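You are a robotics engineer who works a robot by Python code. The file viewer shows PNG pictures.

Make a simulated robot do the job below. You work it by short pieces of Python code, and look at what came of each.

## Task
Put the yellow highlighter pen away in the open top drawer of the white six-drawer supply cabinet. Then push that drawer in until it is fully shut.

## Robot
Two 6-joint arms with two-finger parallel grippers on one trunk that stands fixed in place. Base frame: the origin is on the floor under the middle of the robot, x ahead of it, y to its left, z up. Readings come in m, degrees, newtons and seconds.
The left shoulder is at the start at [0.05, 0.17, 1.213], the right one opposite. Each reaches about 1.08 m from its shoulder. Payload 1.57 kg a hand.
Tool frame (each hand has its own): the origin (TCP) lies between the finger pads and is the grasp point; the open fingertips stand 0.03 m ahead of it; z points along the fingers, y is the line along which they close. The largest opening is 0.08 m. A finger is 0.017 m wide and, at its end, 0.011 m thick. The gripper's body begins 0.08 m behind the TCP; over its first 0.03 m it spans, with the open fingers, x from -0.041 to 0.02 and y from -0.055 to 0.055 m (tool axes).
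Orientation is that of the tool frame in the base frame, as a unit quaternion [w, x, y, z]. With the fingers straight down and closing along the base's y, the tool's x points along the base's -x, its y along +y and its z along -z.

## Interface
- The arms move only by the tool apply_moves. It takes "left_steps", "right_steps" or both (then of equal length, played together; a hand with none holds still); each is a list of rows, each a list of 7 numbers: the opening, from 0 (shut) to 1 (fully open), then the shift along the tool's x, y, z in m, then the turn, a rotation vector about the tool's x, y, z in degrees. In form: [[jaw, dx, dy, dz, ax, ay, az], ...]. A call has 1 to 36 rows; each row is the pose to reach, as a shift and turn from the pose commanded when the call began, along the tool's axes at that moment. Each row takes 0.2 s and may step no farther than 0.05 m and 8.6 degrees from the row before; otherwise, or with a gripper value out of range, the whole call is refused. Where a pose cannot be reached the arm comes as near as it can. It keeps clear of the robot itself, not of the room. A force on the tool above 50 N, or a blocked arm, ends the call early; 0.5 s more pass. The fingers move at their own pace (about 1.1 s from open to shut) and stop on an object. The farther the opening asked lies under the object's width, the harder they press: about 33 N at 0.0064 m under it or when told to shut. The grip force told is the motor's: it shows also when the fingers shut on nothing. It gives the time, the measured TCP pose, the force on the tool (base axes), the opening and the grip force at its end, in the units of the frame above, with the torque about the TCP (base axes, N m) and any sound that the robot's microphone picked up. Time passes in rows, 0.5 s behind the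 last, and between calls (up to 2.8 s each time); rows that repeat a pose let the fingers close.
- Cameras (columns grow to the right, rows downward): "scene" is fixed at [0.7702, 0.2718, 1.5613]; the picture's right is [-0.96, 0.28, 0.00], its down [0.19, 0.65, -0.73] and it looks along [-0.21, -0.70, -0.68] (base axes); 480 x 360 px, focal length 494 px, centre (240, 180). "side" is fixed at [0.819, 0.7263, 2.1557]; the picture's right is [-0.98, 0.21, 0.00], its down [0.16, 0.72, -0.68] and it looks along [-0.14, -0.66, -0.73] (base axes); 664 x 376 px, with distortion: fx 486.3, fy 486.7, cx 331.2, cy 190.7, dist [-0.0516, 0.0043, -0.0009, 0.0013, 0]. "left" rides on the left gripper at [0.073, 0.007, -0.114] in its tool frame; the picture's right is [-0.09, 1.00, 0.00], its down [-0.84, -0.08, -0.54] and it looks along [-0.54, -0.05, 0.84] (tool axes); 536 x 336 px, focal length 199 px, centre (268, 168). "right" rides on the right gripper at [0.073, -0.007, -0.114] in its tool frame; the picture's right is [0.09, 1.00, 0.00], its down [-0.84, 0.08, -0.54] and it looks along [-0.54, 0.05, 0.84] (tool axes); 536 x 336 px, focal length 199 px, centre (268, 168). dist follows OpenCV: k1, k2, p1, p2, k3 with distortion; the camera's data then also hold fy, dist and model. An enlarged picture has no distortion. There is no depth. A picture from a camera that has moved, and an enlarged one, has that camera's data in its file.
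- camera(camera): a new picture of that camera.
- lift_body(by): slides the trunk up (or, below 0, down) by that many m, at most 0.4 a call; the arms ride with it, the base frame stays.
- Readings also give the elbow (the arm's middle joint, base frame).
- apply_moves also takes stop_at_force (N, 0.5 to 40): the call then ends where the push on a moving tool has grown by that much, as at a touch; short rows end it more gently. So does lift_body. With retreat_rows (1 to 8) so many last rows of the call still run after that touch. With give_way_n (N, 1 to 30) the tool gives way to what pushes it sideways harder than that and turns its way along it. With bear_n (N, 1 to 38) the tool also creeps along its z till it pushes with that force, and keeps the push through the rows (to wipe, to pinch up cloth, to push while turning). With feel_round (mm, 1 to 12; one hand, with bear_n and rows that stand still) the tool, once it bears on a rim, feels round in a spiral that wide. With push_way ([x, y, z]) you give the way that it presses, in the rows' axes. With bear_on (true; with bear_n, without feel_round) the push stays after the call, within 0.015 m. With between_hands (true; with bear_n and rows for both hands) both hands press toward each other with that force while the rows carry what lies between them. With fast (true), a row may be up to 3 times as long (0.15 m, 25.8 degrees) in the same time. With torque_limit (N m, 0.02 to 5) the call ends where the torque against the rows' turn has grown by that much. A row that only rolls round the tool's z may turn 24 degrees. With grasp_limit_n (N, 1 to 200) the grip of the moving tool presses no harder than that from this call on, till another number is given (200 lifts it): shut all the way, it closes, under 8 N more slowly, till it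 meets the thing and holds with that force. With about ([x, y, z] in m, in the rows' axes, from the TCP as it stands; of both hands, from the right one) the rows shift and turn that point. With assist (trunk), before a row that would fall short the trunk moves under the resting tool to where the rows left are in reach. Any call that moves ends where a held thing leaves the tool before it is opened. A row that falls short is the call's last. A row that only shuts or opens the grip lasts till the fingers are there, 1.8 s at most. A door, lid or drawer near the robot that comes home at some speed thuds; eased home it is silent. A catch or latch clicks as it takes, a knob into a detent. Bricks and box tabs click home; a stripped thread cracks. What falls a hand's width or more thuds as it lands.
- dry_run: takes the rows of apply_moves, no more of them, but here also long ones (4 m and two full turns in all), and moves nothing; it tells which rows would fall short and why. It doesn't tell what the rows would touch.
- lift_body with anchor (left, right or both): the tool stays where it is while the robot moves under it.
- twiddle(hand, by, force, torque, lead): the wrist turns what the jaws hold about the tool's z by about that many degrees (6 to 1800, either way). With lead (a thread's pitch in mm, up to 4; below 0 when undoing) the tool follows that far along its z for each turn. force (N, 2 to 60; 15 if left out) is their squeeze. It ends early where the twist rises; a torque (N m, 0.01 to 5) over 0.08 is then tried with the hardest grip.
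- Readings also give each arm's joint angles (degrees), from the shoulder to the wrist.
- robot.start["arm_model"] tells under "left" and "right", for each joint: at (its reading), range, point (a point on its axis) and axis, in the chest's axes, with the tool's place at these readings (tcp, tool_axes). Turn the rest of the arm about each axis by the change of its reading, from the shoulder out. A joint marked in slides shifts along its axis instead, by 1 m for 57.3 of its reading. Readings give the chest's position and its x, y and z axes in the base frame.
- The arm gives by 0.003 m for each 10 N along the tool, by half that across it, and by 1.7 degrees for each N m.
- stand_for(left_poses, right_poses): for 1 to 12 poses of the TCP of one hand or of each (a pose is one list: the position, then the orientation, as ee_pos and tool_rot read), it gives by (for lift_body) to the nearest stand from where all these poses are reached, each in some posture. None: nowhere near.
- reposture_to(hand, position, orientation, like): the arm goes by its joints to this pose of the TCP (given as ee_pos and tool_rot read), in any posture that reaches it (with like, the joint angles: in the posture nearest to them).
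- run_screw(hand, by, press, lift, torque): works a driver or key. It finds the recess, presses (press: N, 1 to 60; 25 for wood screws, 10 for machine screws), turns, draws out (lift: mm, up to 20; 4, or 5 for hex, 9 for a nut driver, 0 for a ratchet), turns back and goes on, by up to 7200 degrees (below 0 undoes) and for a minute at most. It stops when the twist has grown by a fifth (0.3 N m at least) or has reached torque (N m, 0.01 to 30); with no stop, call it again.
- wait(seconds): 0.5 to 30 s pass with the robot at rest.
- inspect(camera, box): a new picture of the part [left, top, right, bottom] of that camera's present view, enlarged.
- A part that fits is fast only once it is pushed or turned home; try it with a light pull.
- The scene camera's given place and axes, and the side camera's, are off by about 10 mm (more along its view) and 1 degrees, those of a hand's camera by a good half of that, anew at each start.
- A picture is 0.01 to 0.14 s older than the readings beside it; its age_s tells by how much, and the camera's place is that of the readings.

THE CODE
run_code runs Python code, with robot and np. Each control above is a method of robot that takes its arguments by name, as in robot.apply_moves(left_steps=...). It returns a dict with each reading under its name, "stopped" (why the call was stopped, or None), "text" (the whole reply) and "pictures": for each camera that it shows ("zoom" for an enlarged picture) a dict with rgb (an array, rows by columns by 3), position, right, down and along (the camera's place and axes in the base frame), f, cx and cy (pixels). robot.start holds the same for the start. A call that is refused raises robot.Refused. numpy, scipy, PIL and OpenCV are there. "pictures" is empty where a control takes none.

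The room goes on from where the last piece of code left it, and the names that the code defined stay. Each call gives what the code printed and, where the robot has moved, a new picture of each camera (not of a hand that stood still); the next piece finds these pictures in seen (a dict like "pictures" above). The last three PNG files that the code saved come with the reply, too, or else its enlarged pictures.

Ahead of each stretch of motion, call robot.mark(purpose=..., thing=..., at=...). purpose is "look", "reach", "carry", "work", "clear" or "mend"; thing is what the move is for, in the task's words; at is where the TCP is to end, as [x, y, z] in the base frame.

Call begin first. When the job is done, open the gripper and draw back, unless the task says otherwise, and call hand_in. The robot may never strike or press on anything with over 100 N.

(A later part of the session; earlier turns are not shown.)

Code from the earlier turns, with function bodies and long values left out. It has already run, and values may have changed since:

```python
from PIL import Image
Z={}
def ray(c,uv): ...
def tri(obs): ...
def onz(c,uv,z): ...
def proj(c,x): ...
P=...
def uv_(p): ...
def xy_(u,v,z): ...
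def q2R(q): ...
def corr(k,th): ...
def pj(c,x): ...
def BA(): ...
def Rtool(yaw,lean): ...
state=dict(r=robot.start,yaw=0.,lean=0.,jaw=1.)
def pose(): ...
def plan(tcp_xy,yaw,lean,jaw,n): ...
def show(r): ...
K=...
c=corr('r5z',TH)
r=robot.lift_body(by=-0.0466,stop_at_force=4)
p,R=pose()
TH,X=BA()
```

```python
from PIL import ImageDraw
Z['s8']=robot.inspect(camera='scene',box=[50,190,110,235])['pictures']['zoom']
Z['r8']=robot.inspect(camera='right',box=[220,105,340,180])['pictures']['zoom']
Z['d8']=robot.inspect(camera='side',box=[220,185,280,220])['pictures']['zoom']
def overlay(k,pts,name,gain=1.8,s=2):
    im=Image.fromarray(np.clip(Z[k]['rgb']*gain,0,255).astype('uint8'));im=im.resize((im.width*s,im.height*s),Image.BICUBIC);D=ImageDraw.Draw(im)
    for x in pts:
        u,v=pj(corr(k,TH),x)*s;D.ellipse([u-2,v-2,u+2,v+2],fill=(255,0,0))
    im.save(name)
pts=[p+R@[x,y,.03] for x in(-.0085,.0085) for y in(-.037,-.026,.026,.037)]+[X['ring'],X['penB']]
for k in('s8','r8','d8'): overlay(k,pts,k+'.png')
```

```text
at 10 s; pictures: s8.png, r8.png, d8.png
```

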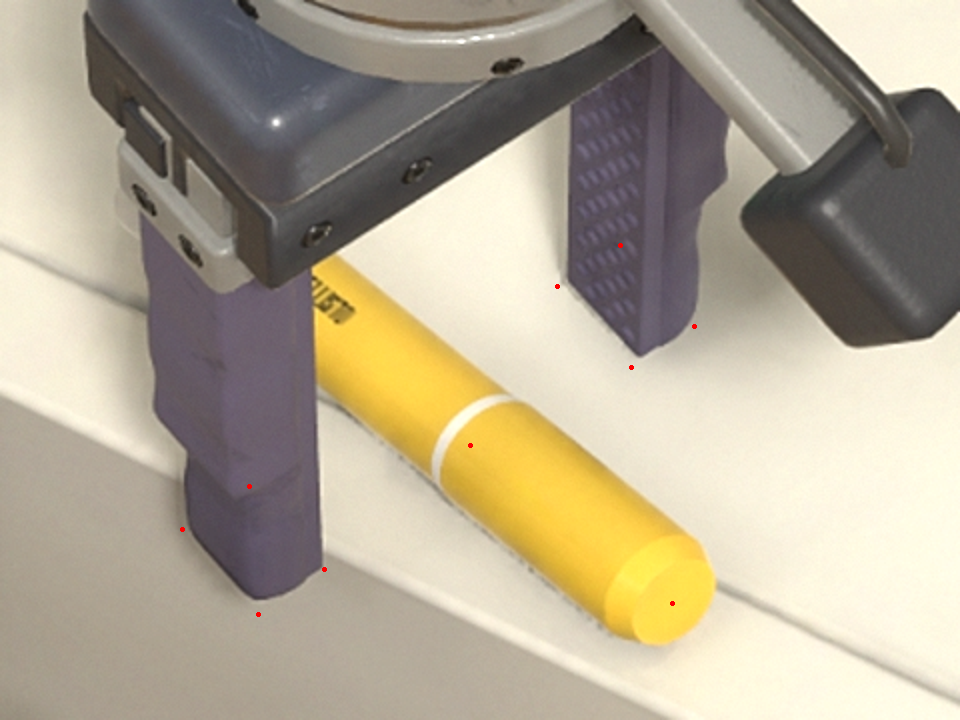

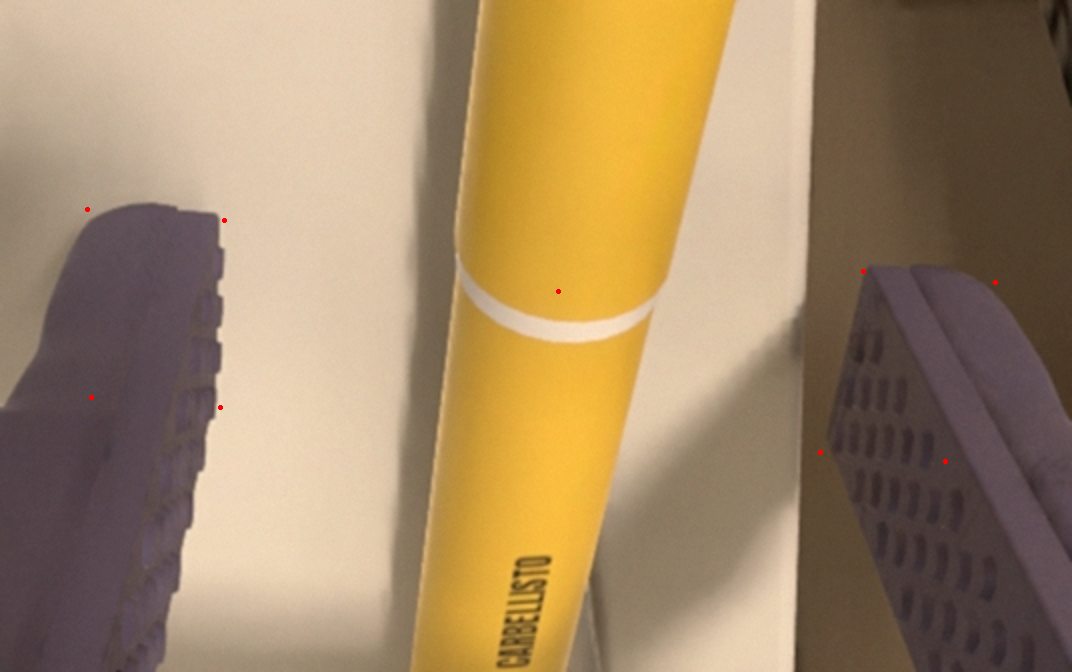

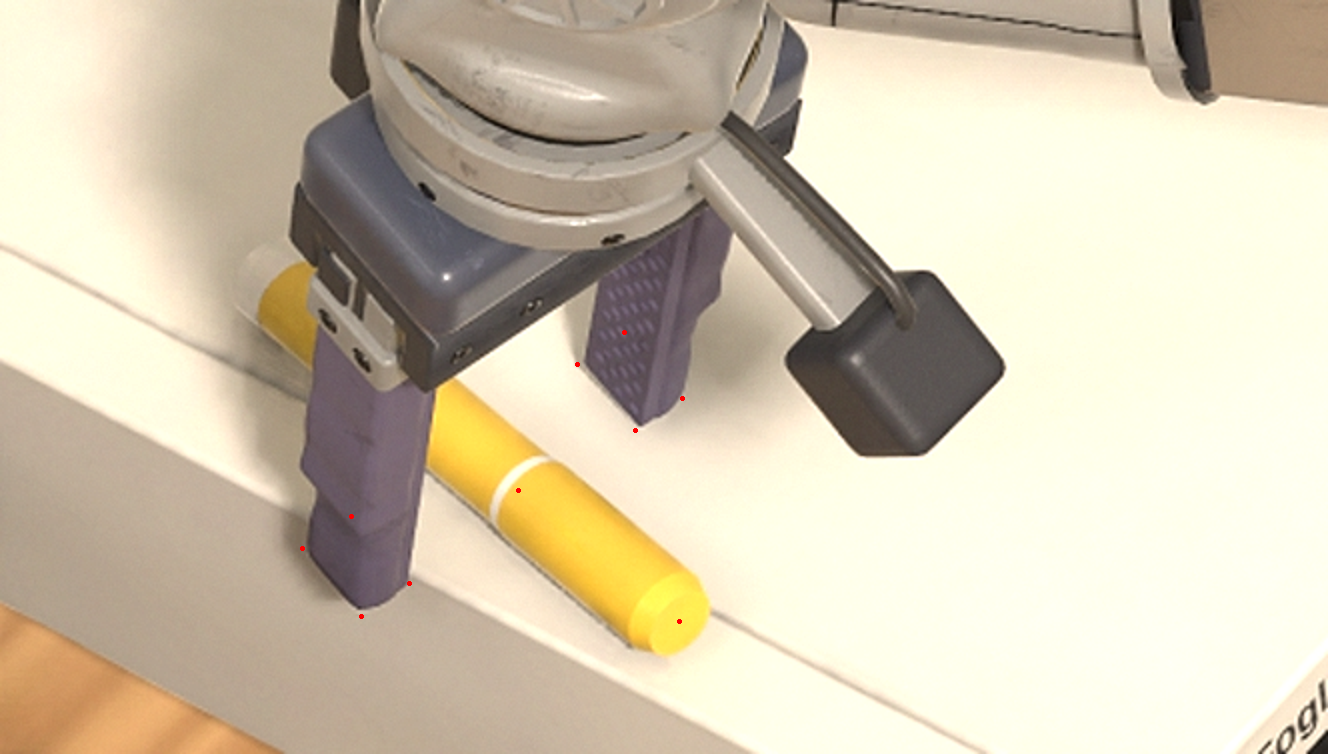

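```python
print(tri([(corr('r8',TH),(108.5,106.5)),(corr('s8',TH),(320,178))]),tri([(corr('r8',TH),(279,142.5)),(corr('s8',TH),(237,220.5))]))
robot.mark(purpose='reach',thing='yellow highlighter pen',at=[0.8957,-0.5583,0.750])
r=robot.lift_body(by=-0.0027,stop_at_force=3);show(r)
r=robot.apply_moves(right_steps=[[0,0,0,0,0,0,0]],grasp_limit_n=18);show(r);state['jaw']=0.
Z['r9']=robot.inspect(camera='right',box=[200,60,360,220])['pictures']['zoom']
Z['s9']=robot.inspect(camera='scene',box=[50,190,110,235])['pictures']['zoom']
```

```text
(array([ 0.8727, -0.5709,  0.7257]), [0.0006, 0.0006]) (array([ 0.8962, -0.5581,  0.7286]), [0.0004, 0.0004])
{'stopped': 'the force on the tool changed by as much as was asked; the commanded pose is now the measured one', 'time': 11.1, 'left_ee_pos': [0.7928, 0.1708, 0.7377], 'left_contact_force': [0.3, -0.4, 0.5], 'right_ee_pos': [0.8954, -0.5568, 0.7517], 'right_tool_rot': [0.151, 0.475, 0.863, -0.083], 'right_contact_force': [0.6, -0.2, 4.6], 'right_ft_torque': [-0.12, 0.06, 0.02], 'right_finger_gap': 0.0518, 'right_grip_force': 0.0, 'right_joint angles': [21.9, 0.0, 13.4, 13.4, -12.0, -73.9, 37.5], 'right_elbow': [0.7623, -0.4574, 0.96], 'chest position': [0.0005, -0.0001, 0.9586]}
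{'stopped': None, 'time': 13.7, 'left_ee_pos': [0.7926, 0.1707, 0.7381], 'left_contact_force': [0.1, -0.2, 0.2], 'right_ee_pos': [0.8951, -0.5566, 0.7518], 'right_tool_rot': [0.152, 0.475, 0.863, -0.083], 'right_contact_force': [0.4, -0.2, 0.8], 'right_mean force': [0.38, 0.19, 1.18], 'right_ft_torque': [0.01, 0.0, -0.01], 'right_finger_gap': 0.015, 'right_grip_force': 16.3, 'right_joint angles': [22.0, 0.0, 13.4, 13.4, -11.8, -73.9, 37.5], 'right_elbow': [0.7601, -0.4581, 0.9604], 'chest position': [0.001, -0.0003, 0.9587]}
at 14 s; pictures: scene, right, side, 047_zoom.png, 048_zoom.png
```

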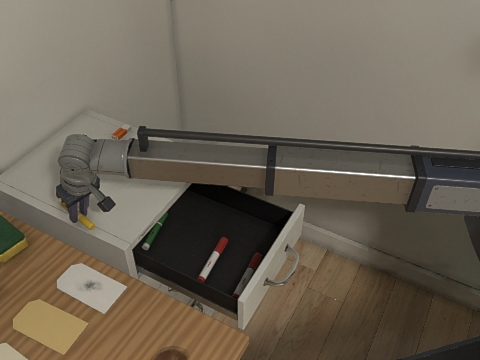

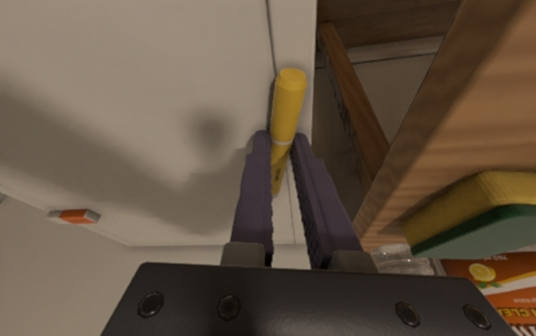

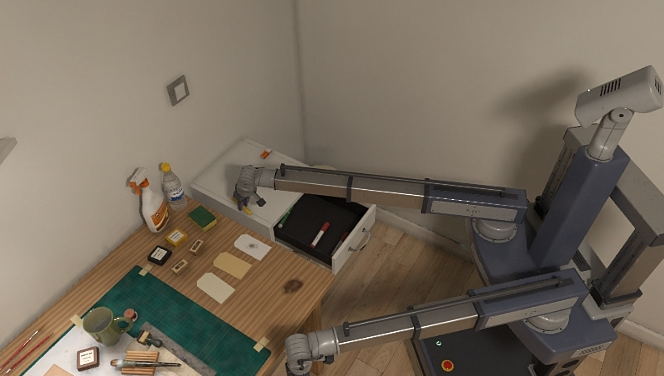

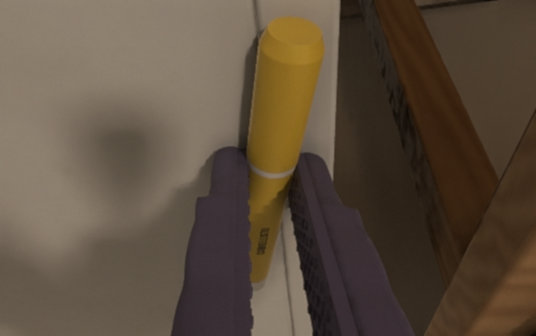

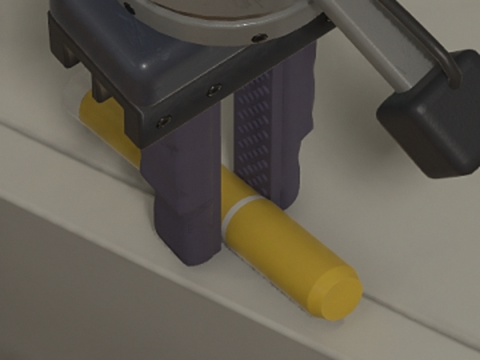

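```python
c=corr('s2',TH)
for px in[(183,90),(350,157)]: print('far wall foot',uv_(onz(c,px,0.603)))
for z in(0.66,0.67,0.68):
    print(z,'far wall top',uv_(onz(c,(205,66),z)),uv_(onz(c,(370,132),z)),uv_(onz(corr('r2',TH),(190,105),z)))
place=xy_(0.78,0.003,0.636)
robot.mark(purpose='carry',thing='yellow highlighter pen',at=place.round(4).tolist())
r=robot.lift_body(by=0.04);show(r)
rows,end=plan(place,-45,20,0,12)
print(robot.dry_run(right_steps=rows)['text'])
```

```text
far wall foot [ 0.9395 -0.0593  0.603 ]
far wall foot [ 0.657  -0.0598  0.603 ]
0.66 far wall top [ 0.9037 -0.0707  0.66  ] [ 0.6341 -0.0672  0.66  ] [ 0.7344 -0.0632  0.66  ]
0.67 far wall top [ 0.8976 -0.0618  0.67  ] [ 0.6309 -0.0584  0.67  ] [ 0.7328 -0.0651  0.67  ]
0.68 far wall top [ 0.8914 -0.0529  0.68  ] [ 0.6278 -0.0495  0.68  ] [ 0.7313 -0.0669  0.68  ]
{'stopped': None, 'time': 14.6, 'left_ee_pos': [0.7926, 0.1697, 0.7799], 'left_contact_force': [0.2, -0.1, -0.1], 'right_ee_pos': [0.8942, -0.5574, 0.792], 'right_tool_rot': [0.151, 0.475, 0.863, -0.082], 'right_contact_force': [0.9, 0.4, 0.8], 'right_ft_torque': [-0.01, -0.02, 0.03], 'right_finger_gap': 0.015, 'right_grip_force': 16.2, 'right_joint angles': [22.0, 0.0, 13.4, 13.4, -11.8, -73.9, 37.5], 'right_elbow': [0.7605, -0.4559, 1.0005], 'chest position': [-0.0002, -0.0005, 1.0001]}
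wrist radius 0.5562 end [ 0.5537 -0.5494  0.792 ]
every row is in reach
at 15 s; pictures: scene, right, left, side
```

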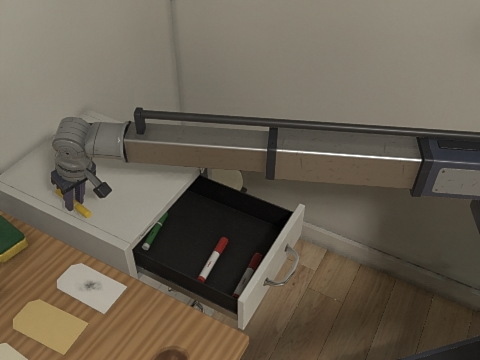

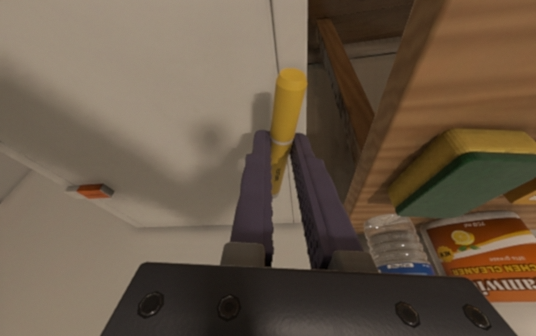

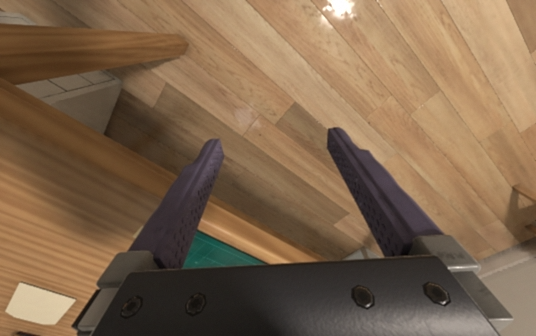

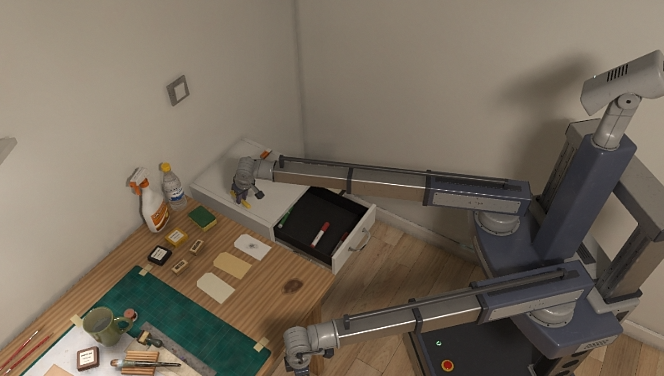

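```python
place=xy_(0.78,-0.002,0.636)
rows,end=plan(place,-45,20,0,12)
robot.mark(purpose='carry',thing='yellow highlighter pen',at=place.round(4).tolist())
r=robot.apply_moves(right_steps=rows);show(r);state.update(yaw=-45.)
p,R=pose();print(uv_(p),uv_(p+R@[.073,-.007,-.114]))
Z['s10']=robot.inspect(camera='scene',box=[110,90,330,300])['pictures']['zoom']
Z['d10']=robot.inspect(camera='side',box=[220,290,360,376])['pictures']['zoom']
```

```text
wrist radius 0.5554 end [ 0.5501 -0.553   0.792 ]
{'stopped': None, 'time': 17.8, 'left_ee_pos': [0.7925, 0.1696, 0.7798], 'left_contact_force': [1.3, -0.9, 1.0], 'right_ee_pos': [0.5506, -0.5522, 0.7916], 'right_tool_rot': [0.159, 0.381, 0.908, -0.067], 'right_contact_force': [-0.1, -0.3, -1.1], 'right_ft_torque': [-0.02, 0.02, 0.0], 'right_finger_gap': 0.015, 'right_grip_force': 16.1, 'right_joint angles': [36.3, 0.0, 4.5, 4.5, -3.2, -70.5, 9.7], 'right_elbow': [0.4174, -0.4392, 1.0002], 'chest position': [-0.0005, -0.0006, 0.9998]}
[ 0.7798 -0.0011  0.7916] [ 0.6723 -0.0071  0.874 ]
at 18 s; pictures: scene, right, side, 054_zoom.png, 055_zoom.png
```

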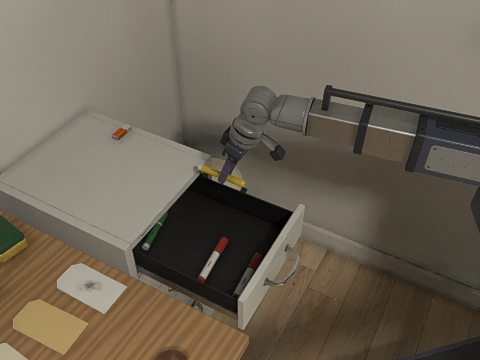

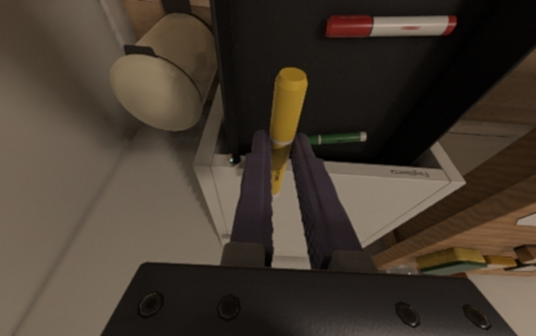

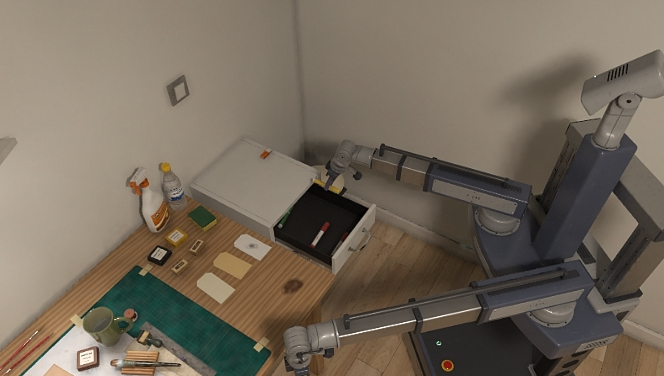

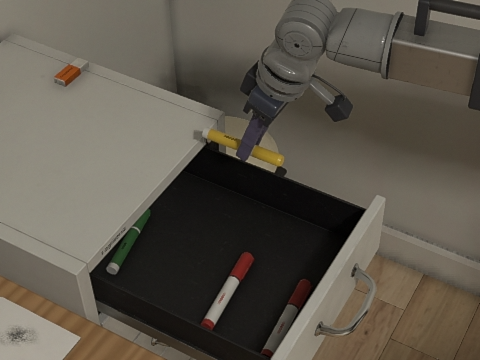

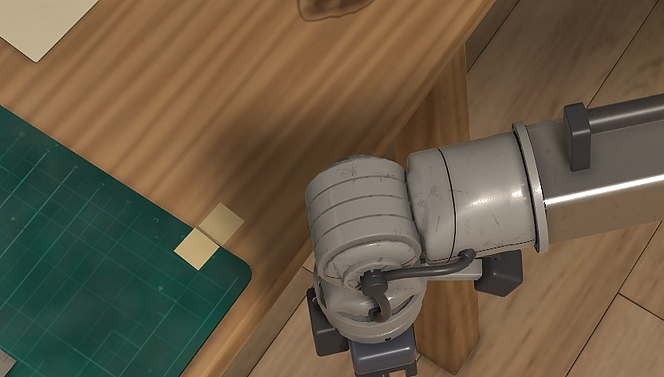

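```python
Z['r10']=seen['right']
P['redcap'].append(('r10',(327,26)));P['redend'].append(('r10',(455,25)));P['greenend'].append(('r10',(365,136)));P['cabC'].append(('r10',(465,183)))
TH,X=BA()
for px in[(205,377),(497,2)]: print('table edge',uv_(onz(corr('d10',TH),px,0.75)))
print('left hand',uv_(state['r']['left_ee_pos']))
print('top front edge',uv_(onz(corr('r10',TH),(195,166),0.72)),uv_(onz(corr('r10',TH),(340,175),0.72)))
```

```text
cost 19.292873131603216
[[ 0.0021 -0.0014  0.0035 -0.0056  0.0062 -0.0037]
 [ 0.0037  0.0038 -0.0121  0.0016 -0.0036  0.0129]
 [-0.0084  0.0017  0.0116 -0.0083 -0.0073  0.006 ]
 [-0.      0.0006 -0.     -0.0006 -0.0001 -0.0008]]
penA [ 0.9386 -0.6244  0.7262] [1.1052 0.2222 0.7262] [[2.0, 1.0], [-0.0, -1.0], [5.0, 0.0], [0.0, 1.0], [0.0, -1.0], [-0.0, 0.0]]
penB [ 0.8715 -0.5203  0.728 ] [0.9842 0.2483 0.728 ] [[-0.0, 0.0], [1.0, -0.0], [-1.0, -1.0], [1.0, -3.0], [-0.0, 1.0]]
cabC [ 0.8098 -0.4457  0.7173] [0.8878 0.2574 0.7173] [[0.0, -0.0], [-1.0, -0.0], [-0.0, 0.0], [1.0, -1.0]]
redcap [ 0.5747 -0.5022  0.608 ] [0.7615 0.0513 0.608 ] [[0.0, 0.0], [-1.0, -1.0], [-1.0, -3.0], [3.0, 0.0]]
redend [ 0.6578 -0.4004  0.6127] [0.7483 0.182  0.6127] [[0.0, -0.0], [-1.0, -0.0], [0.0, 0.0], [-0.0, -0.0]]
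greenend [ 0.7663 -0.5319  0.6087] [0.918  0.1657 0.6087] [[0.0, -1.0], [-0.0, 1.0], [-1.0, -0.0], [1.0, 0.0]]
frontFar [ 0.3768 -0.4823  0.6945] [ 0.6074 -0.0746  0.6945] [[-1.0, 0.0], [-0.0, -0.0], [0.0, -0.0]]
frontNear [ 0.5955 -0.2671  0.6926] [0.61   0.2322 0.6926] [[-1.0, -0.0], [-1.0, 0.0], [1.0, -1.0]]
handle1 [ 0.4433 -0.406   0.6453] [0.6005 0.0264 0.6453] [[1.0, -0.0], [1.0, 0.0], [-1.0, 1.0]]
handle2 [ 0.5207 -0.331   0.6432] [0.6022 0.1341 0.6432] [[1.0, 0.0], [2.0, -0.0], [-1.0, 3.0]]
tabC [ 0.6187 -0.1643  0.7468] [0.5537 0.3213 0.7468] [[0.0, 0.0], [-0.0, 0.0]]
tag [ 0.8821 -0.3467  0.7509] [0.8689 0.3786 0.7509] [[1.0, -0.0], [-0.0, 0.0], [-0.0, 0.0], [0.0, 1.0]]
ring [ 0.8967 -0.5586  0.7278] [1.0291 0.2391 0.7278] [[-0.0, 2.0], [0.0, 0.0], [0.0, 0.0], [0.0, -1.0], [-0.0, 1.0]]
[('r4', [2.0, 0.0]), ('r4', [1.0, 3.0]), ('r4', [-1.0, -1.0]), ('r4', [-3.0, 4.0]), ('s4', [-1.0, 1.0]), ('s4', [0.0, 0.0]), ('d3', [1.0, 0.0]), ('d1', [0.0, 0.0]), ('s6', [-2.0, -3.0]), ('s6', [-2.0, -1.0]), ('r6', [-1.0, -4.0]), ('r6', [-1.0, -4.0])]
table edge [0.5503 0.7404 0.75  ]
table edge [0.5392 0.3875 0.75  ]
left hand [0.4405 0.6803 0.7798]
top front edge [ 0.8878 -0.0972  0.72  ] [0.8866 0.0872 0.72  ]
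at 18 s; pictures: none, as the robot has not moved
```

```python
robot.mark(purpose='carry',thing='yellow highlighter pen',at=[0.5506,-0.5522,0.635])
r=robot.lift_body(by=-0.14);show(r)
if not r['stopped'] and np.linalg.norm(r['right_contact_force'])<3 and np.linalg.norm(r['left_contact_force'])<3:
    r=robot.lift_body(by=-0.022,stop_at_force=3);show(r)
Z['s11']=robot.inspect(camera='scene',box=[150,130,330,290])['pictures']['zoom']
```

```text
{'stopped': None, 'time': 19.9, 'left_ee_pos': [0.7901, 0.1698, 0.6389], 'left_contact_force': [-0.9, 0.1, 0.1], 'right_ee_pos': [0.5509, -0.5524, 0.6529], 'right_tool_rot': [0.161, 0.377, 0.91, -0.066], 'right_contact_force': [0.9, -0.2, 0.2], 'right_ft_torque': [-0.01, 0.0, 0.0], 'right_finger_gap': 0.015, 'right_grip_force': 16.1, 'right_joint angles': [36.4, 0.0, 4.4, 4.4, -3.0, -70.2, 9.1], 'right_elbow': [0.4148, -0.4378, 0.8599], 'chest position': [0.0, -0.0007, 0.8599]}
{'stopped': None, 'time': 21.8, 'left_ee_pos': [0.7938, 0.1692, 0.6175], 'left_contact_force': [-0.5, -0.2, 0.1], 'right_ee_pos': [0.5511, -0.5527, 0.6307], 'right_tool_rot': [0.161, 0.377, 0.91, -0.066], 'right_contact_force': [0.1, -0.1, -0.6], 'right_ft_torque': [-0.01, 0.02, -0.03], 'right_finger_gap': 0.015, 'right_grip_force': 15.9, 'right_joint angles': [36.4, 0.0, 4.4, 4.4, -3.0, -70.2, 9.1], 'right_elbow': [0.414, -0.4398, 0.8376], 'chest position': [0.0008, 0.0001, 0.8379]}
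at 22 s; pictures: scene, right, left, side, 059_zoom.png
```

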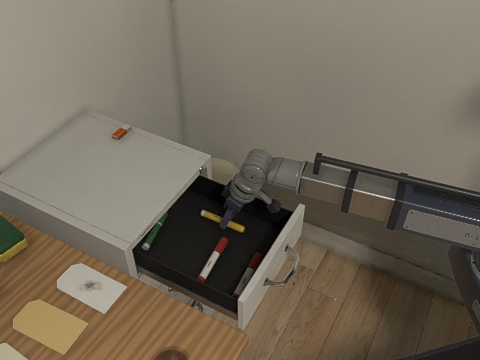

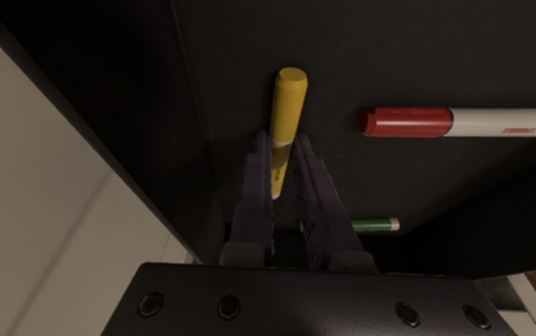

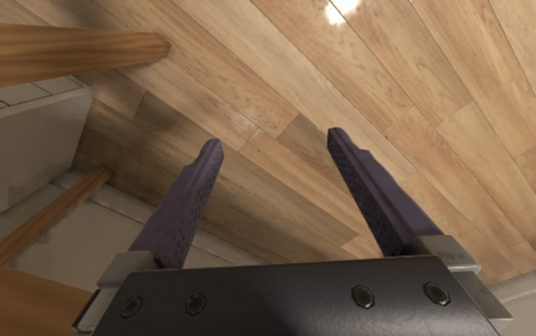

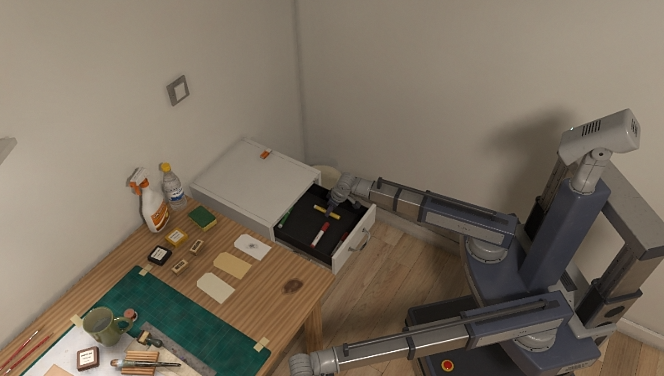

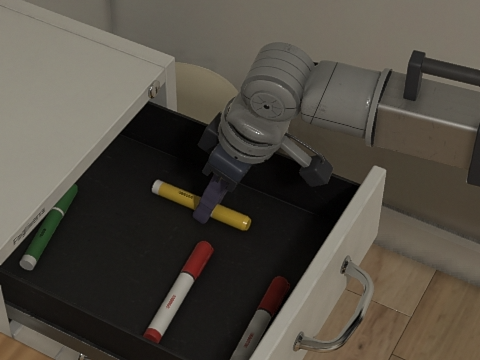

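```python
Z['r11']=seen['right'];p,R=pose()
x,e=tri([(corr('r10',TH),(372,26)),(corr('r11',TH),(450,122)),(corr('s11',TH),(189,274))]);print(x,e,uv_(x))
c=corr('r11',TH);print('dia',29*((x-c['position'])@c['along'])/c['f'])
print(tri([(corr('r10',TH),(372,26)),(corr('r11',TH),(450,122))]))
print('green',tri([(corr('r10',TH),(365,136)),(corr('r11',TH),(397,225)),(corr('s11',TH),(26,265))]))
print('pen',tri([(corr('r11',TH),(292,73)),(corr('s11',TH),(247,224))]),p+R@[.0085,0,.03])
```

```text
[ 0.6008 -0.4664  0.6123] [0.0017, 0.0025, 0.0011] [0.7546 0.095  0.6123]
dia 0.017297257254195137
(array([ 0.6044, -0.4652,  0.6076]), [0.0016, 0.0016])
green (array([ 0.7672, -0.5326,  0.607 ]), [0.0005, 0.0008, 0.0003])
pen (array([ 0.5184, -0.5215,  0.6071]), [0.0013, 0.0013]) [ 0.55274939 -0.55429307  0.59960351]
at 22 s; pictures: none, as the robot has not moved
```

```python
robot.mark(purpose='carry',thing='yellow highlighter pen',at=[0.551,-0.5527,0.627])
r=robot.lift_body(by=-0.008,stop_at_force=2.5);show(r)
```

```text
{'stopped': 'the force on the tool changed by as much as was asked; the commanded pose is now the measured one', 'time': 22.7, 'left_ee_pos': [0.7916, 0.1691, 0.6173], 'left_contact_force': [0.2, 0.1, -0.3], 'right_ee_pos': [0.5509, -0.5526, 0.6302], 'right_tool_rot': [0.162, 0.377, 0.91, -0.066], 'right_contact_force': [-0.7, 0.4, 3.0], 'right_ft_torque': [-0.05, 0.04, 0.01], 'right_finger_gap': 0.015, 'right_grip_force': 16.0, 'right_joint angles': [36.4, 0.0, 4.4, 4.4, -3.1, -70.1, 9.1], 'right_elbow': [0.414, -0.4398, 0.8376], 'chest position': [-0.0001, 0.001, 0.8367]}
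at 23 s; pictures: scene, side
```

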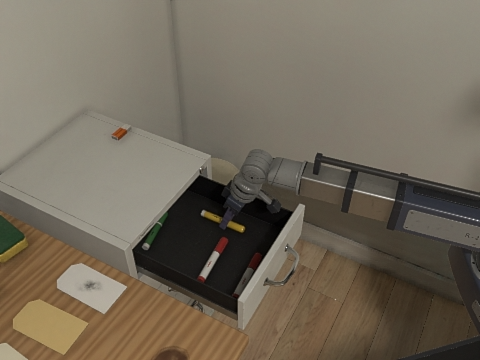

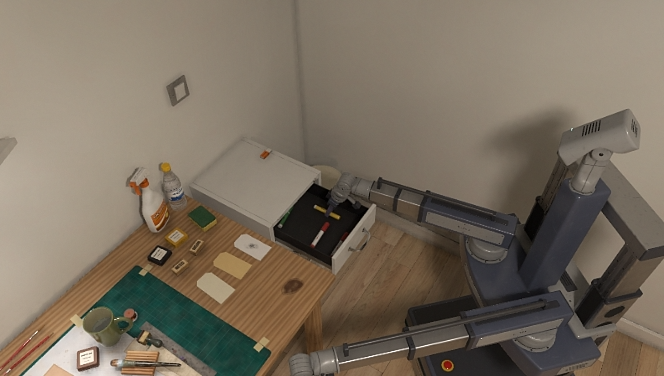

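```python
robot.mark(purpose='clear',thing='yellow highlighter pen',at=[0.551,-0.5527,0.765])
r=robot.apply_moves(right_steps=[[0.42,0,0,0,0,0,0]]);show(r);state['jaw']=.42
r=robot.lift_body(by=0.135);show(r)
Z['s12']=robot.inspect(camera='scene',box=[220,200,330,330])['pictures']['zoom']
Z['d12']=robot.inspect(camera='side',box=[310,195,400,280])['pictures']['zoom']
```

```text
{'stopped': None, 'time': 23.2, 'left_ee_pos': [0.7916, 0.1692, 0.6173], 'left_contact_force': [-0.4, -0.2, -0.2], 'right_ee_pos': [0.5513, -0.5523, 0.6302], 'right_tool_rot': [0.161, 0.377, 0.91, -0.066], 'right_contact_force': [1.2, 1.7, 2.5], 'right_mean force': [0.02, 0.68, 2.19], 'right_ft_torque': [0.0, -0.01, 0.0], 'right_finger_gap': 0.0335, 'right_grip_force': 0.1, 'right_joint angles': [36.3, 0.0, 4.4, 4.4, -3.1, -70.2, 9.2], 'right_elbow': [0.4166, -0.4401, 0.8385], 'chest position': [0.0, 0.001, 0.8368]}
{'stopped': None, 'time': 25.3, 'left_ee_pos': [0.7923, 0.1676, 0.751], 'left_contact_force': [-0.3, 0.3, 0.1], 'right_ee_pos': [0.5506, -0.551, 0.7651], 'right_tool_rot': [0.161, 0.377, 0.91, -0.066], 'right_contact_force': [0.0, 0.0, -0.4], 'right_ft_torque': [0.0, 0.02, -0.01], 'right_finger_gap': 0.0341, 'right_grip_force': 0.1, 'right_joint angles': [36.3, 0.0, 4.4, 4.4, -3.1, -70.2, 9.2], 'right_elbow': [0.4197, -0.4382, 0.9724], 'chest position': [0.0012, -0.0008, 0.9718]}
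at 25 s; pictures: scene, right, left, side, 065_zoom.png, 066_zoom.png
```

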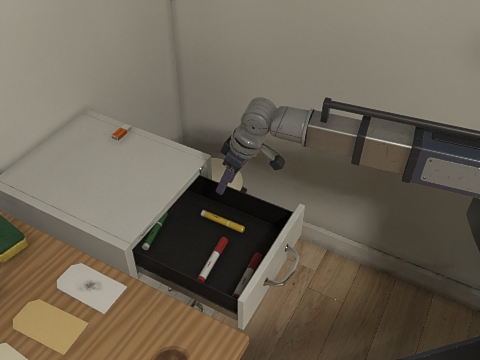

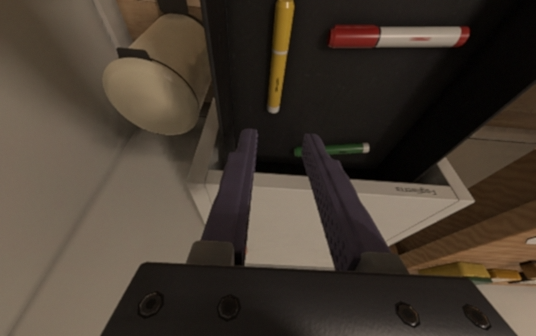

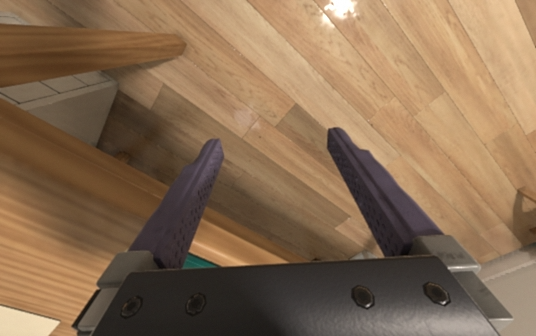

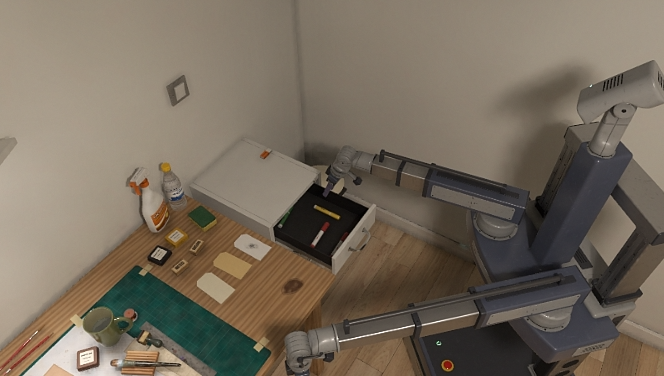

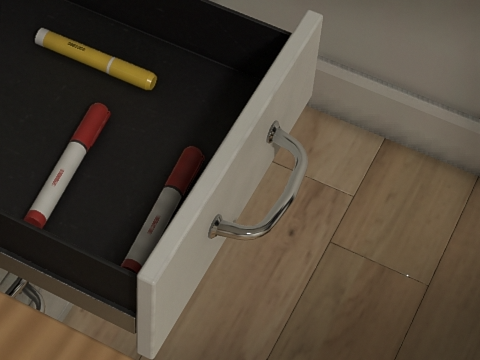

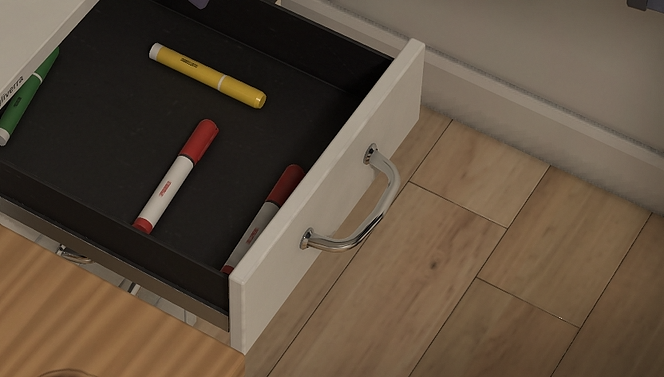

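```python
def T(obs):
    x,e=tri([(corr(k,TH),uv) for k,uv in obs]);return uv_(x),e
print('bar',T([('s12',(287,198)),('d12',(380,210)),('r2',(378,106))]))
print('foot1',T([('s12',(273,132)),('d12',(371,154)),('r2',(328,86))]))
print('foot2',T([('s12',(215,227)),('d12',(306,239)),('r2',(369,155))]))
for u,ln in[(0.53,0),(0.53,-3),(0.53,-6),(0.535,0)]:
    rows,end=plan(xy_(u,0.08,0),-45,ln,0,10);print(u,ln,robot.dry_run(right_steps=rows)['text'])
```

```text
bar (array([0.5663, 0.0808, 0.6458]), [0.0025, 0.0037, 0.0026])
foot1 (array([0.6034, 0.0254, 0.6441]), [0.001, 0.0002, 0.001])
foot2 (array([0.6045, 0.1346, 0.6415]), [0.0008, 0.0013, 0.002])
wrist radius 0.4091 end [ 0.4313 -0.3182  0.7518]
0.53 0 every row is in reach
wrist radius 0.4197 end [ 0.4313 -0.3182  0.7521]
0.53 -3 every row is in reach
wrist radius 0.4303 end [ 0.4313 -0.3182  0.753 ]
0.53 -6 every row is in reach
wrist radius 0.4137 end [ 0.4349 -0.3217  0.7518]
0.535 0 every row is in reach
at 25 s; pictures: scene, side
```

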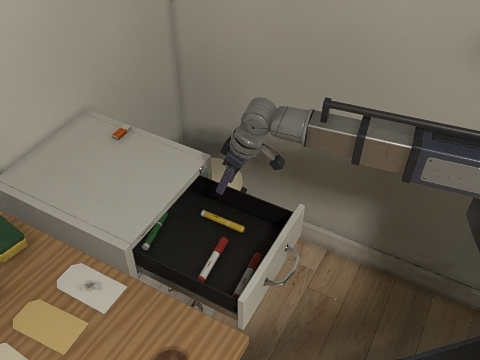

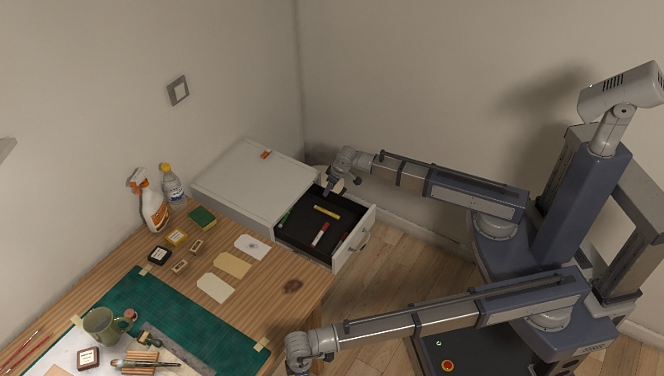

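```python
pre=xy_(0.532,0.08,0.654)
rows,end=plan(pre,-45,0,0,10)
robot.mark(purpose='reach',thing='top drawer',at=pre.round(4).tolist())
r=robot.apply_moves(right_steps=rows);show(r);state.update(lean=0.,jaw=0.)
p,R=pose();print(uv_(p))
if not r['stopped'] and abs(uv_(p)[0]-0.532)<0.005:
    r=robot.lift_body(by=float(0.654-p[2]));show(r)
Z['s13']=robot.inspect(camera='scene',box=[200,170,380,330])['pictures']['zoom']
```

```text
wrist radius 0.411 end [ 0.4327 -0.3196  0.7518]
{'stopped': None, 'time': 27.8, 'left_ee_pos': [0.7922, 0.1678, 0.7511], 'left_contact_force': [-0.3, 0.3, -0.7], 'right_ee_pos': [0.4336, -0.3228, 0.7512], 'right_tool_rot': [0.002, 0.384, 0.924, 0.0], 'right_contact_force': [-0.2, -0.1, 0.5], 'right_ft_torque': [0.01, -0.05, -0.04], 'right_finger_gap': 0.0, 'right_grip_force': 2.0, 'right_joint angles': [21.6, 0.0, 0.3, 0.3, -0.1, -89.8, 23.5], 'right_elbow': [0.3378, -0.2848, 0.9735], 'chest position': [0.001, -0.0005, 0.9718]}
[0.5349 0.0783 0.7512]
{'stopped': None, 'time': 29.5, 'left_ee_pos': [0.7924, 0.1693, 0.6545], 'left_contact_force': [-0.6, 0.5, -0.5], 'right_ee_pos': [0.4332, -0.3221, 0.6554], 'right_tool_rot': [0.002, 0.384, 0.924, 0.0], 'right_contact_force': [0.1, 0.0, -0.7], 'right_ft_torque': [0.01, 0.01, 0.02], 'right_finger_gap': 0.0, 'right_grip_force': 2.4, 'right_joint angles': [21.7, 0.0, 0.3, 0.3, 0.0, -89.8, 23.4], 'right_elbow': [0.3368, -0.283, 0.8768], 'chest position': [0.0007, -0.0001, 0.8745]}
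at 30 s; pictures: scene, right, left, side, 075_zoom.png
```

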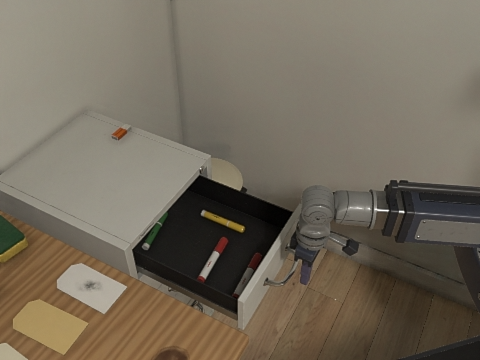

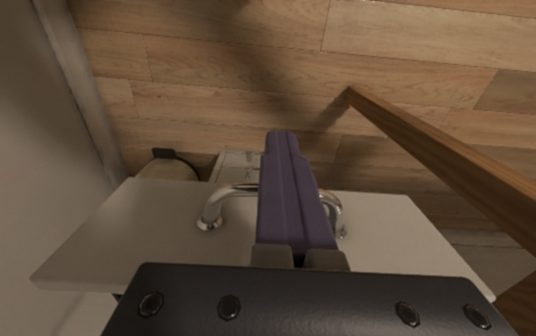

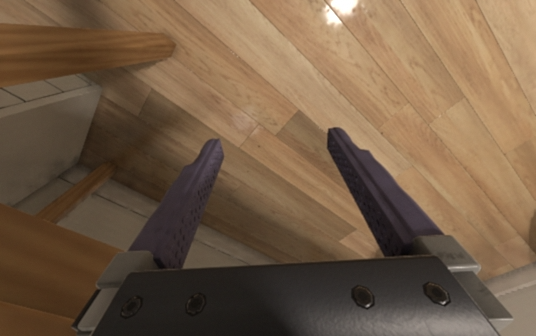

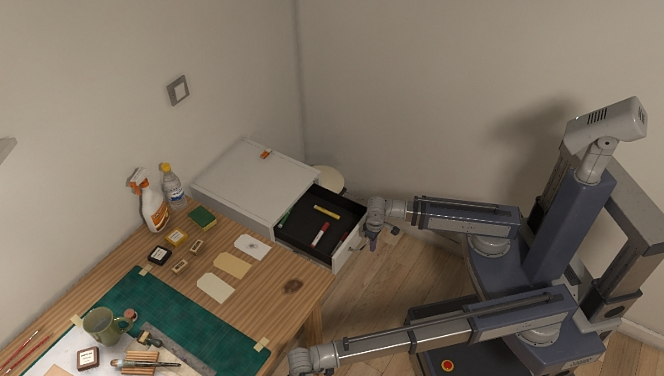

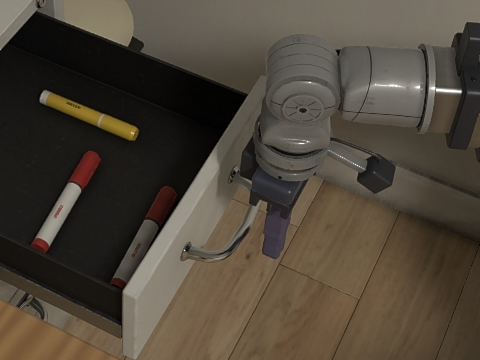

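```python
tgt=xy_(0.80,0.08,0.655)
rows,end=plan(tgt,-45,0,0,22)
robot.mark(purpose='work',thing='top drawer',at=xy_(0.833,0.08,0.655).round(4).tolist())
r=robot.apply_moves(right_steps=rows);show(r);print(r['text'][-300:]);print(uv_(pose()[0]))
Z['s14']=robot.inspect(camera='scene',box=[100,130,280,320])['pictures']['zoom']
```

```text
wrist radius 0.6652 end [ 0.6223 -0.5091  0.6554]
{'stopped': None, 'time': 34.4, 'left_ee_pos': [0.7919, 0.1693, 0.6544], 'left_contact_force': [-0.1, 0.3, 0.2], 'right_ee_pos': [0.6213, -0.5085, 0.6551], 'right_tool_rot': [0.002, 0.384, 0.924, 0.001], 'right_contact_force': [-1.7, 3.1, 0.2], 'right_ft_torque': [0.0, 0.04, -0.04], 'right_finger_gap': 0.0, 'right_grip_force': 1.8, 'right_joint angles': [30.7, 0.0, 7.6, 7.6, 0.1, -89.9, 14.4], 'right_elbow': [0.5377, -0.4546, 0.8779], 'chest position': [0.0008, -0.0001, 0.8745]}
 7.6, 0.1, -89.9, 14.4]
right_elbow: [0.5377, -0.4546, 0.8779]
right joints allow a turn about the tool's z of: [150.0, -180.0]
trunk travel left (down, up): [-0.381, 0.589]
chest position: [0.0008, -0.0001, 0.8745]
chest axes: [[1.0, 0.0001, -0.0006], [-0.0001, 1.0, 0.0003], [0.0006, -0.0003, 1.0]]
[0.7989 0.0798 0.6551]
at 34 s; pictures: scene, right, side, 078_zoom.png
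```

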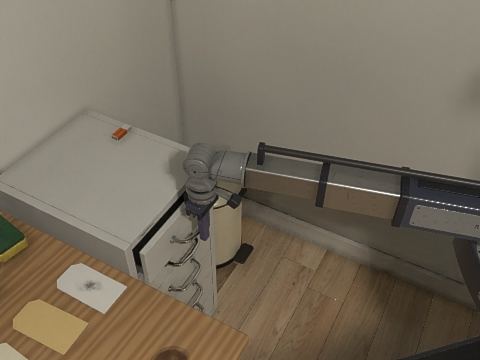

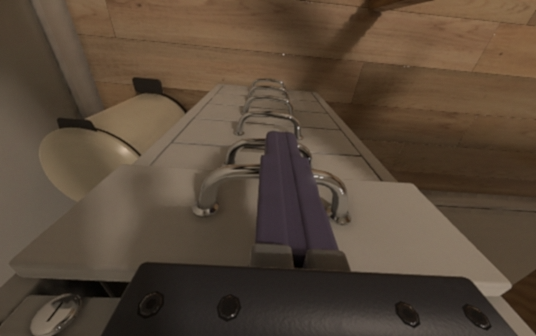

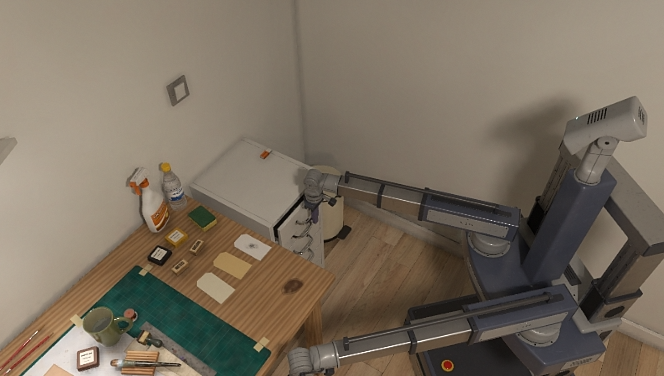

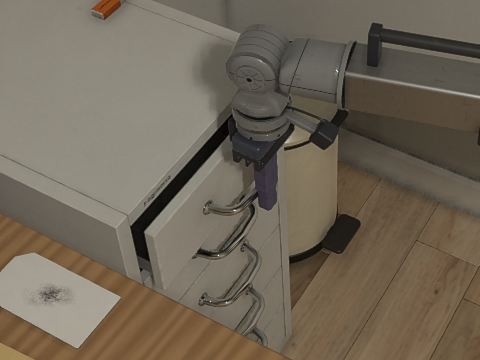

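```python
robot.mark(purpose='work',thing='top drawer',at=xy_(0.833,0.08,0.655).round(4).tolist())
ds=[.004,.009,.014,.019,.023,.026,.029,.031,.033,.035,.037,.039,.041,.043]
r=robot.apply_moves(right_steps=[[0,-d,0,0,0,0,0] for d in ds],stop_at_force=9);show(r);print(r['text']);print(uv_(pose()[0]))
Z['s15']=robot.inspect(camera='scene',box=[110,170,230,300])['pictures']['zoom']
```

```text
{'stopped': "stopped in row 12 (right hand): the force on the tool changed by as much as was asked; the commanded pose now lies on the row's line, as far along as the tool got", 'time': 37.3, 'left_ee_pos': [0.792, 0.1691, 0.6544], 'left_contact_force': [0.5, 0.3, 0.3], 'right_ee_pos': [0.6437, -0.531, 0.6553], 'right_tool_rot': [-0.004, 0.383, 0.924, 0.002], 'right_contact_force': [-2.4, 1.8, -0.5], 'right_ft_torque': [0.03, 0.02, 0.01], 'right_finger_gap': 0.0, 'right_grip_force': 2.0, 'right_joint angles': [31.3, 0.0, 8.5, 8.5, 0.1, -90.4, 13.8], 'right_elbow': [0.559, -0.4808, 0.8774], 'chest position': [0.0009, -0.0003, 0.8745]}
time: 37.3
left_ee_pos: [0.792, 0.1691, 0.6544]
left_tool_rot: [0.0, 0.0, 1.0, 0.001]
left_contact_force: [0.5, 0.3, 0.3]
left_ft_torque: [0.0, 0.0, -0.01]
left_finger_gap: 0.0801
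left_grip_force: 0.1
left_joint angles: [-0.1, 0.0, 8.9, 10.7, 0.0, -90.0, 0.1]
left_elbow: [0.6954, 0.1686, 0.8747]
right_ee_pos: [0.6437, -0.531, 0.6553]
right_tool_rot: [-0.004, 0.383, 0.924, 0.002]
right_contact_force: [-2.4, 1.8, -0.5]
right_ft_torque: [0.03, 0.02, 0.01]
right_finger_gap: 0.0
right_grip_force: 2.0
right_joint angles: [31.3, 0.0, 8.5, 8.5, 0.1, -90.4, 13.8]
right_elbow: [0.559, -0.4808, 0.8774]
right joints allow a turn about the tool's z of: [150.0, -180.0]
trunk travel left (down, up): [-0.381, 0.589]
chest position: [0.0009, -0.0003, 0.8745]
chest axes: [[1.0, 0.0, -0.0007], [0.0, 1.0, 0.0005], [0.0007, -0.0005, 1.0]]
heard: click
stopped in row 12 (right hand): the force on the tool changed by as much as was asked; the commanded pose now lies on the row's line, as far along as the tool got
[0.8306 0.0797 0.6553]
at 37 s; pictures: scene, right, side, 081_zoom.png
```

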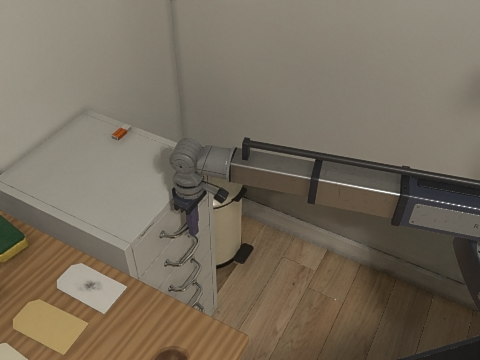

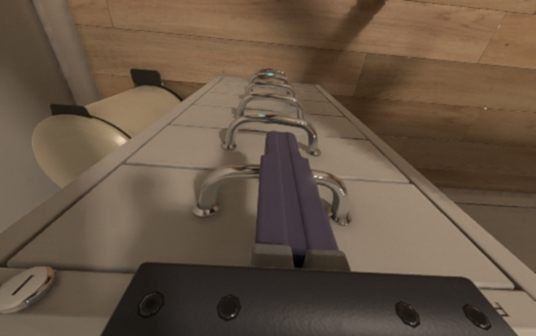

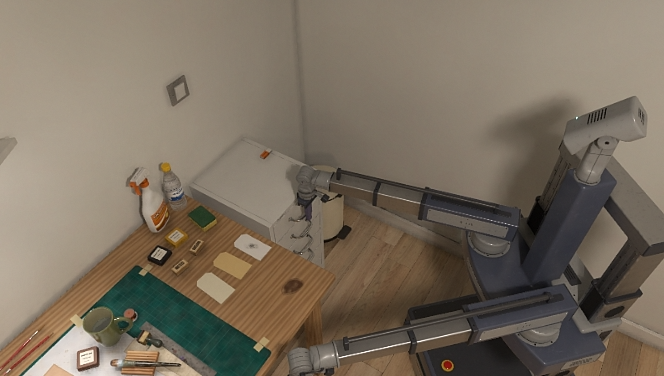

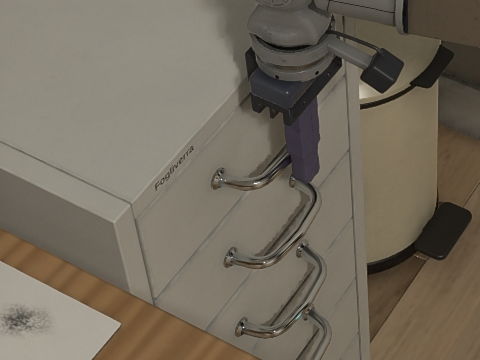

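```python
tgt=xy_(0.68,0.08,0.655)
rows,end=plan(tgt,-45,0,1,8)
for i,row in enumerate(rows): row[0]=float(np.clip((i-1)/5,0,1))
robot.mark(purpose='clear',thing='top drawer',at=tgt.round(4).tolist())
r=robot.apply_moves(right_steps=rows);show(r);print('heard' in r['text'])
Z['s16']=robot.inspect(camera='scene',box=[115,215,175,285])['pictures']['zoom']
Z['s17']=robot.inspect(camera='scene',box=[100,130,280,320])['pictures']['zoom']
```

```text
wrist radius 0.5497 end [ 0.5374 -0.4243  0.6553]
{'stopped': None, 'time': 39.4, 'left_ee_pos': [0.7919, 0.1693, 0.6544], 'left_contact_force': [0.1, -0.2, 0.8], 'right_ee_pos': [0.5395, -0.4258, 0.6538], 'right_tool_rot': [0.002, 0.383, 0.924, 0.002], 'right_contact_force': [-0.2, 0.0, 0.9], 'right_ft_torque': [-0.05, 0.0, 0.0], 'right_finger_gap': 0.0796, 'right_grip_force': 0.1, 'right_joint angles': [27.6, 0.0, 4.3, 4.3, 0.1, -89.8, 17.5], 'right_elbow': [0.4499, -0.3785, 0.8761], 'chest position': [0.0008, -0.0002, 0.8745]}
False
at 39 s; pictures: scene, right, side, 084_zoom.png, 085_zoom.png
```

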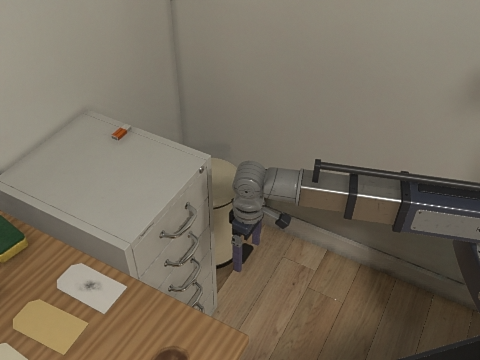

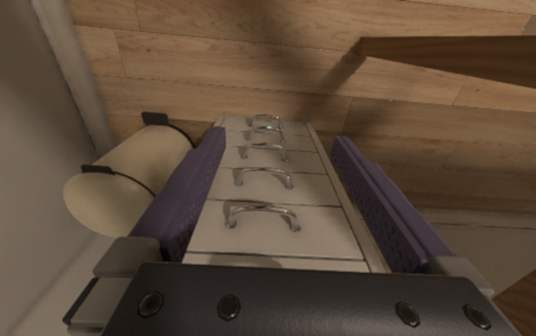

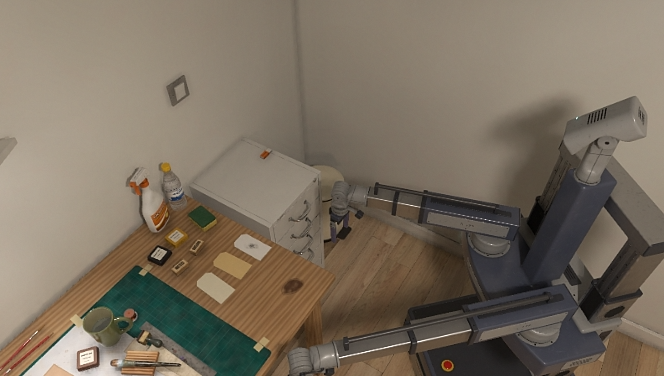

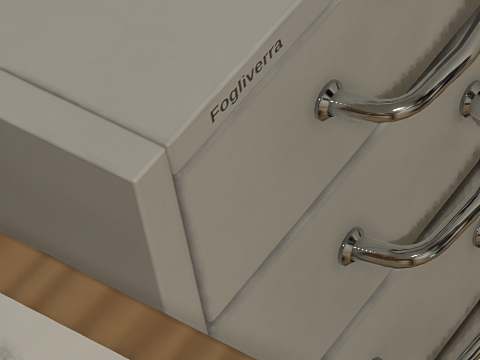

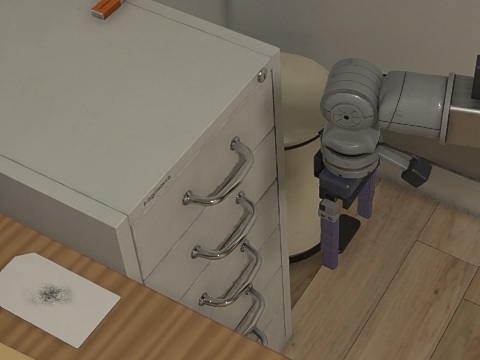

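Request:
hand_in()

```text
Handed in.
```

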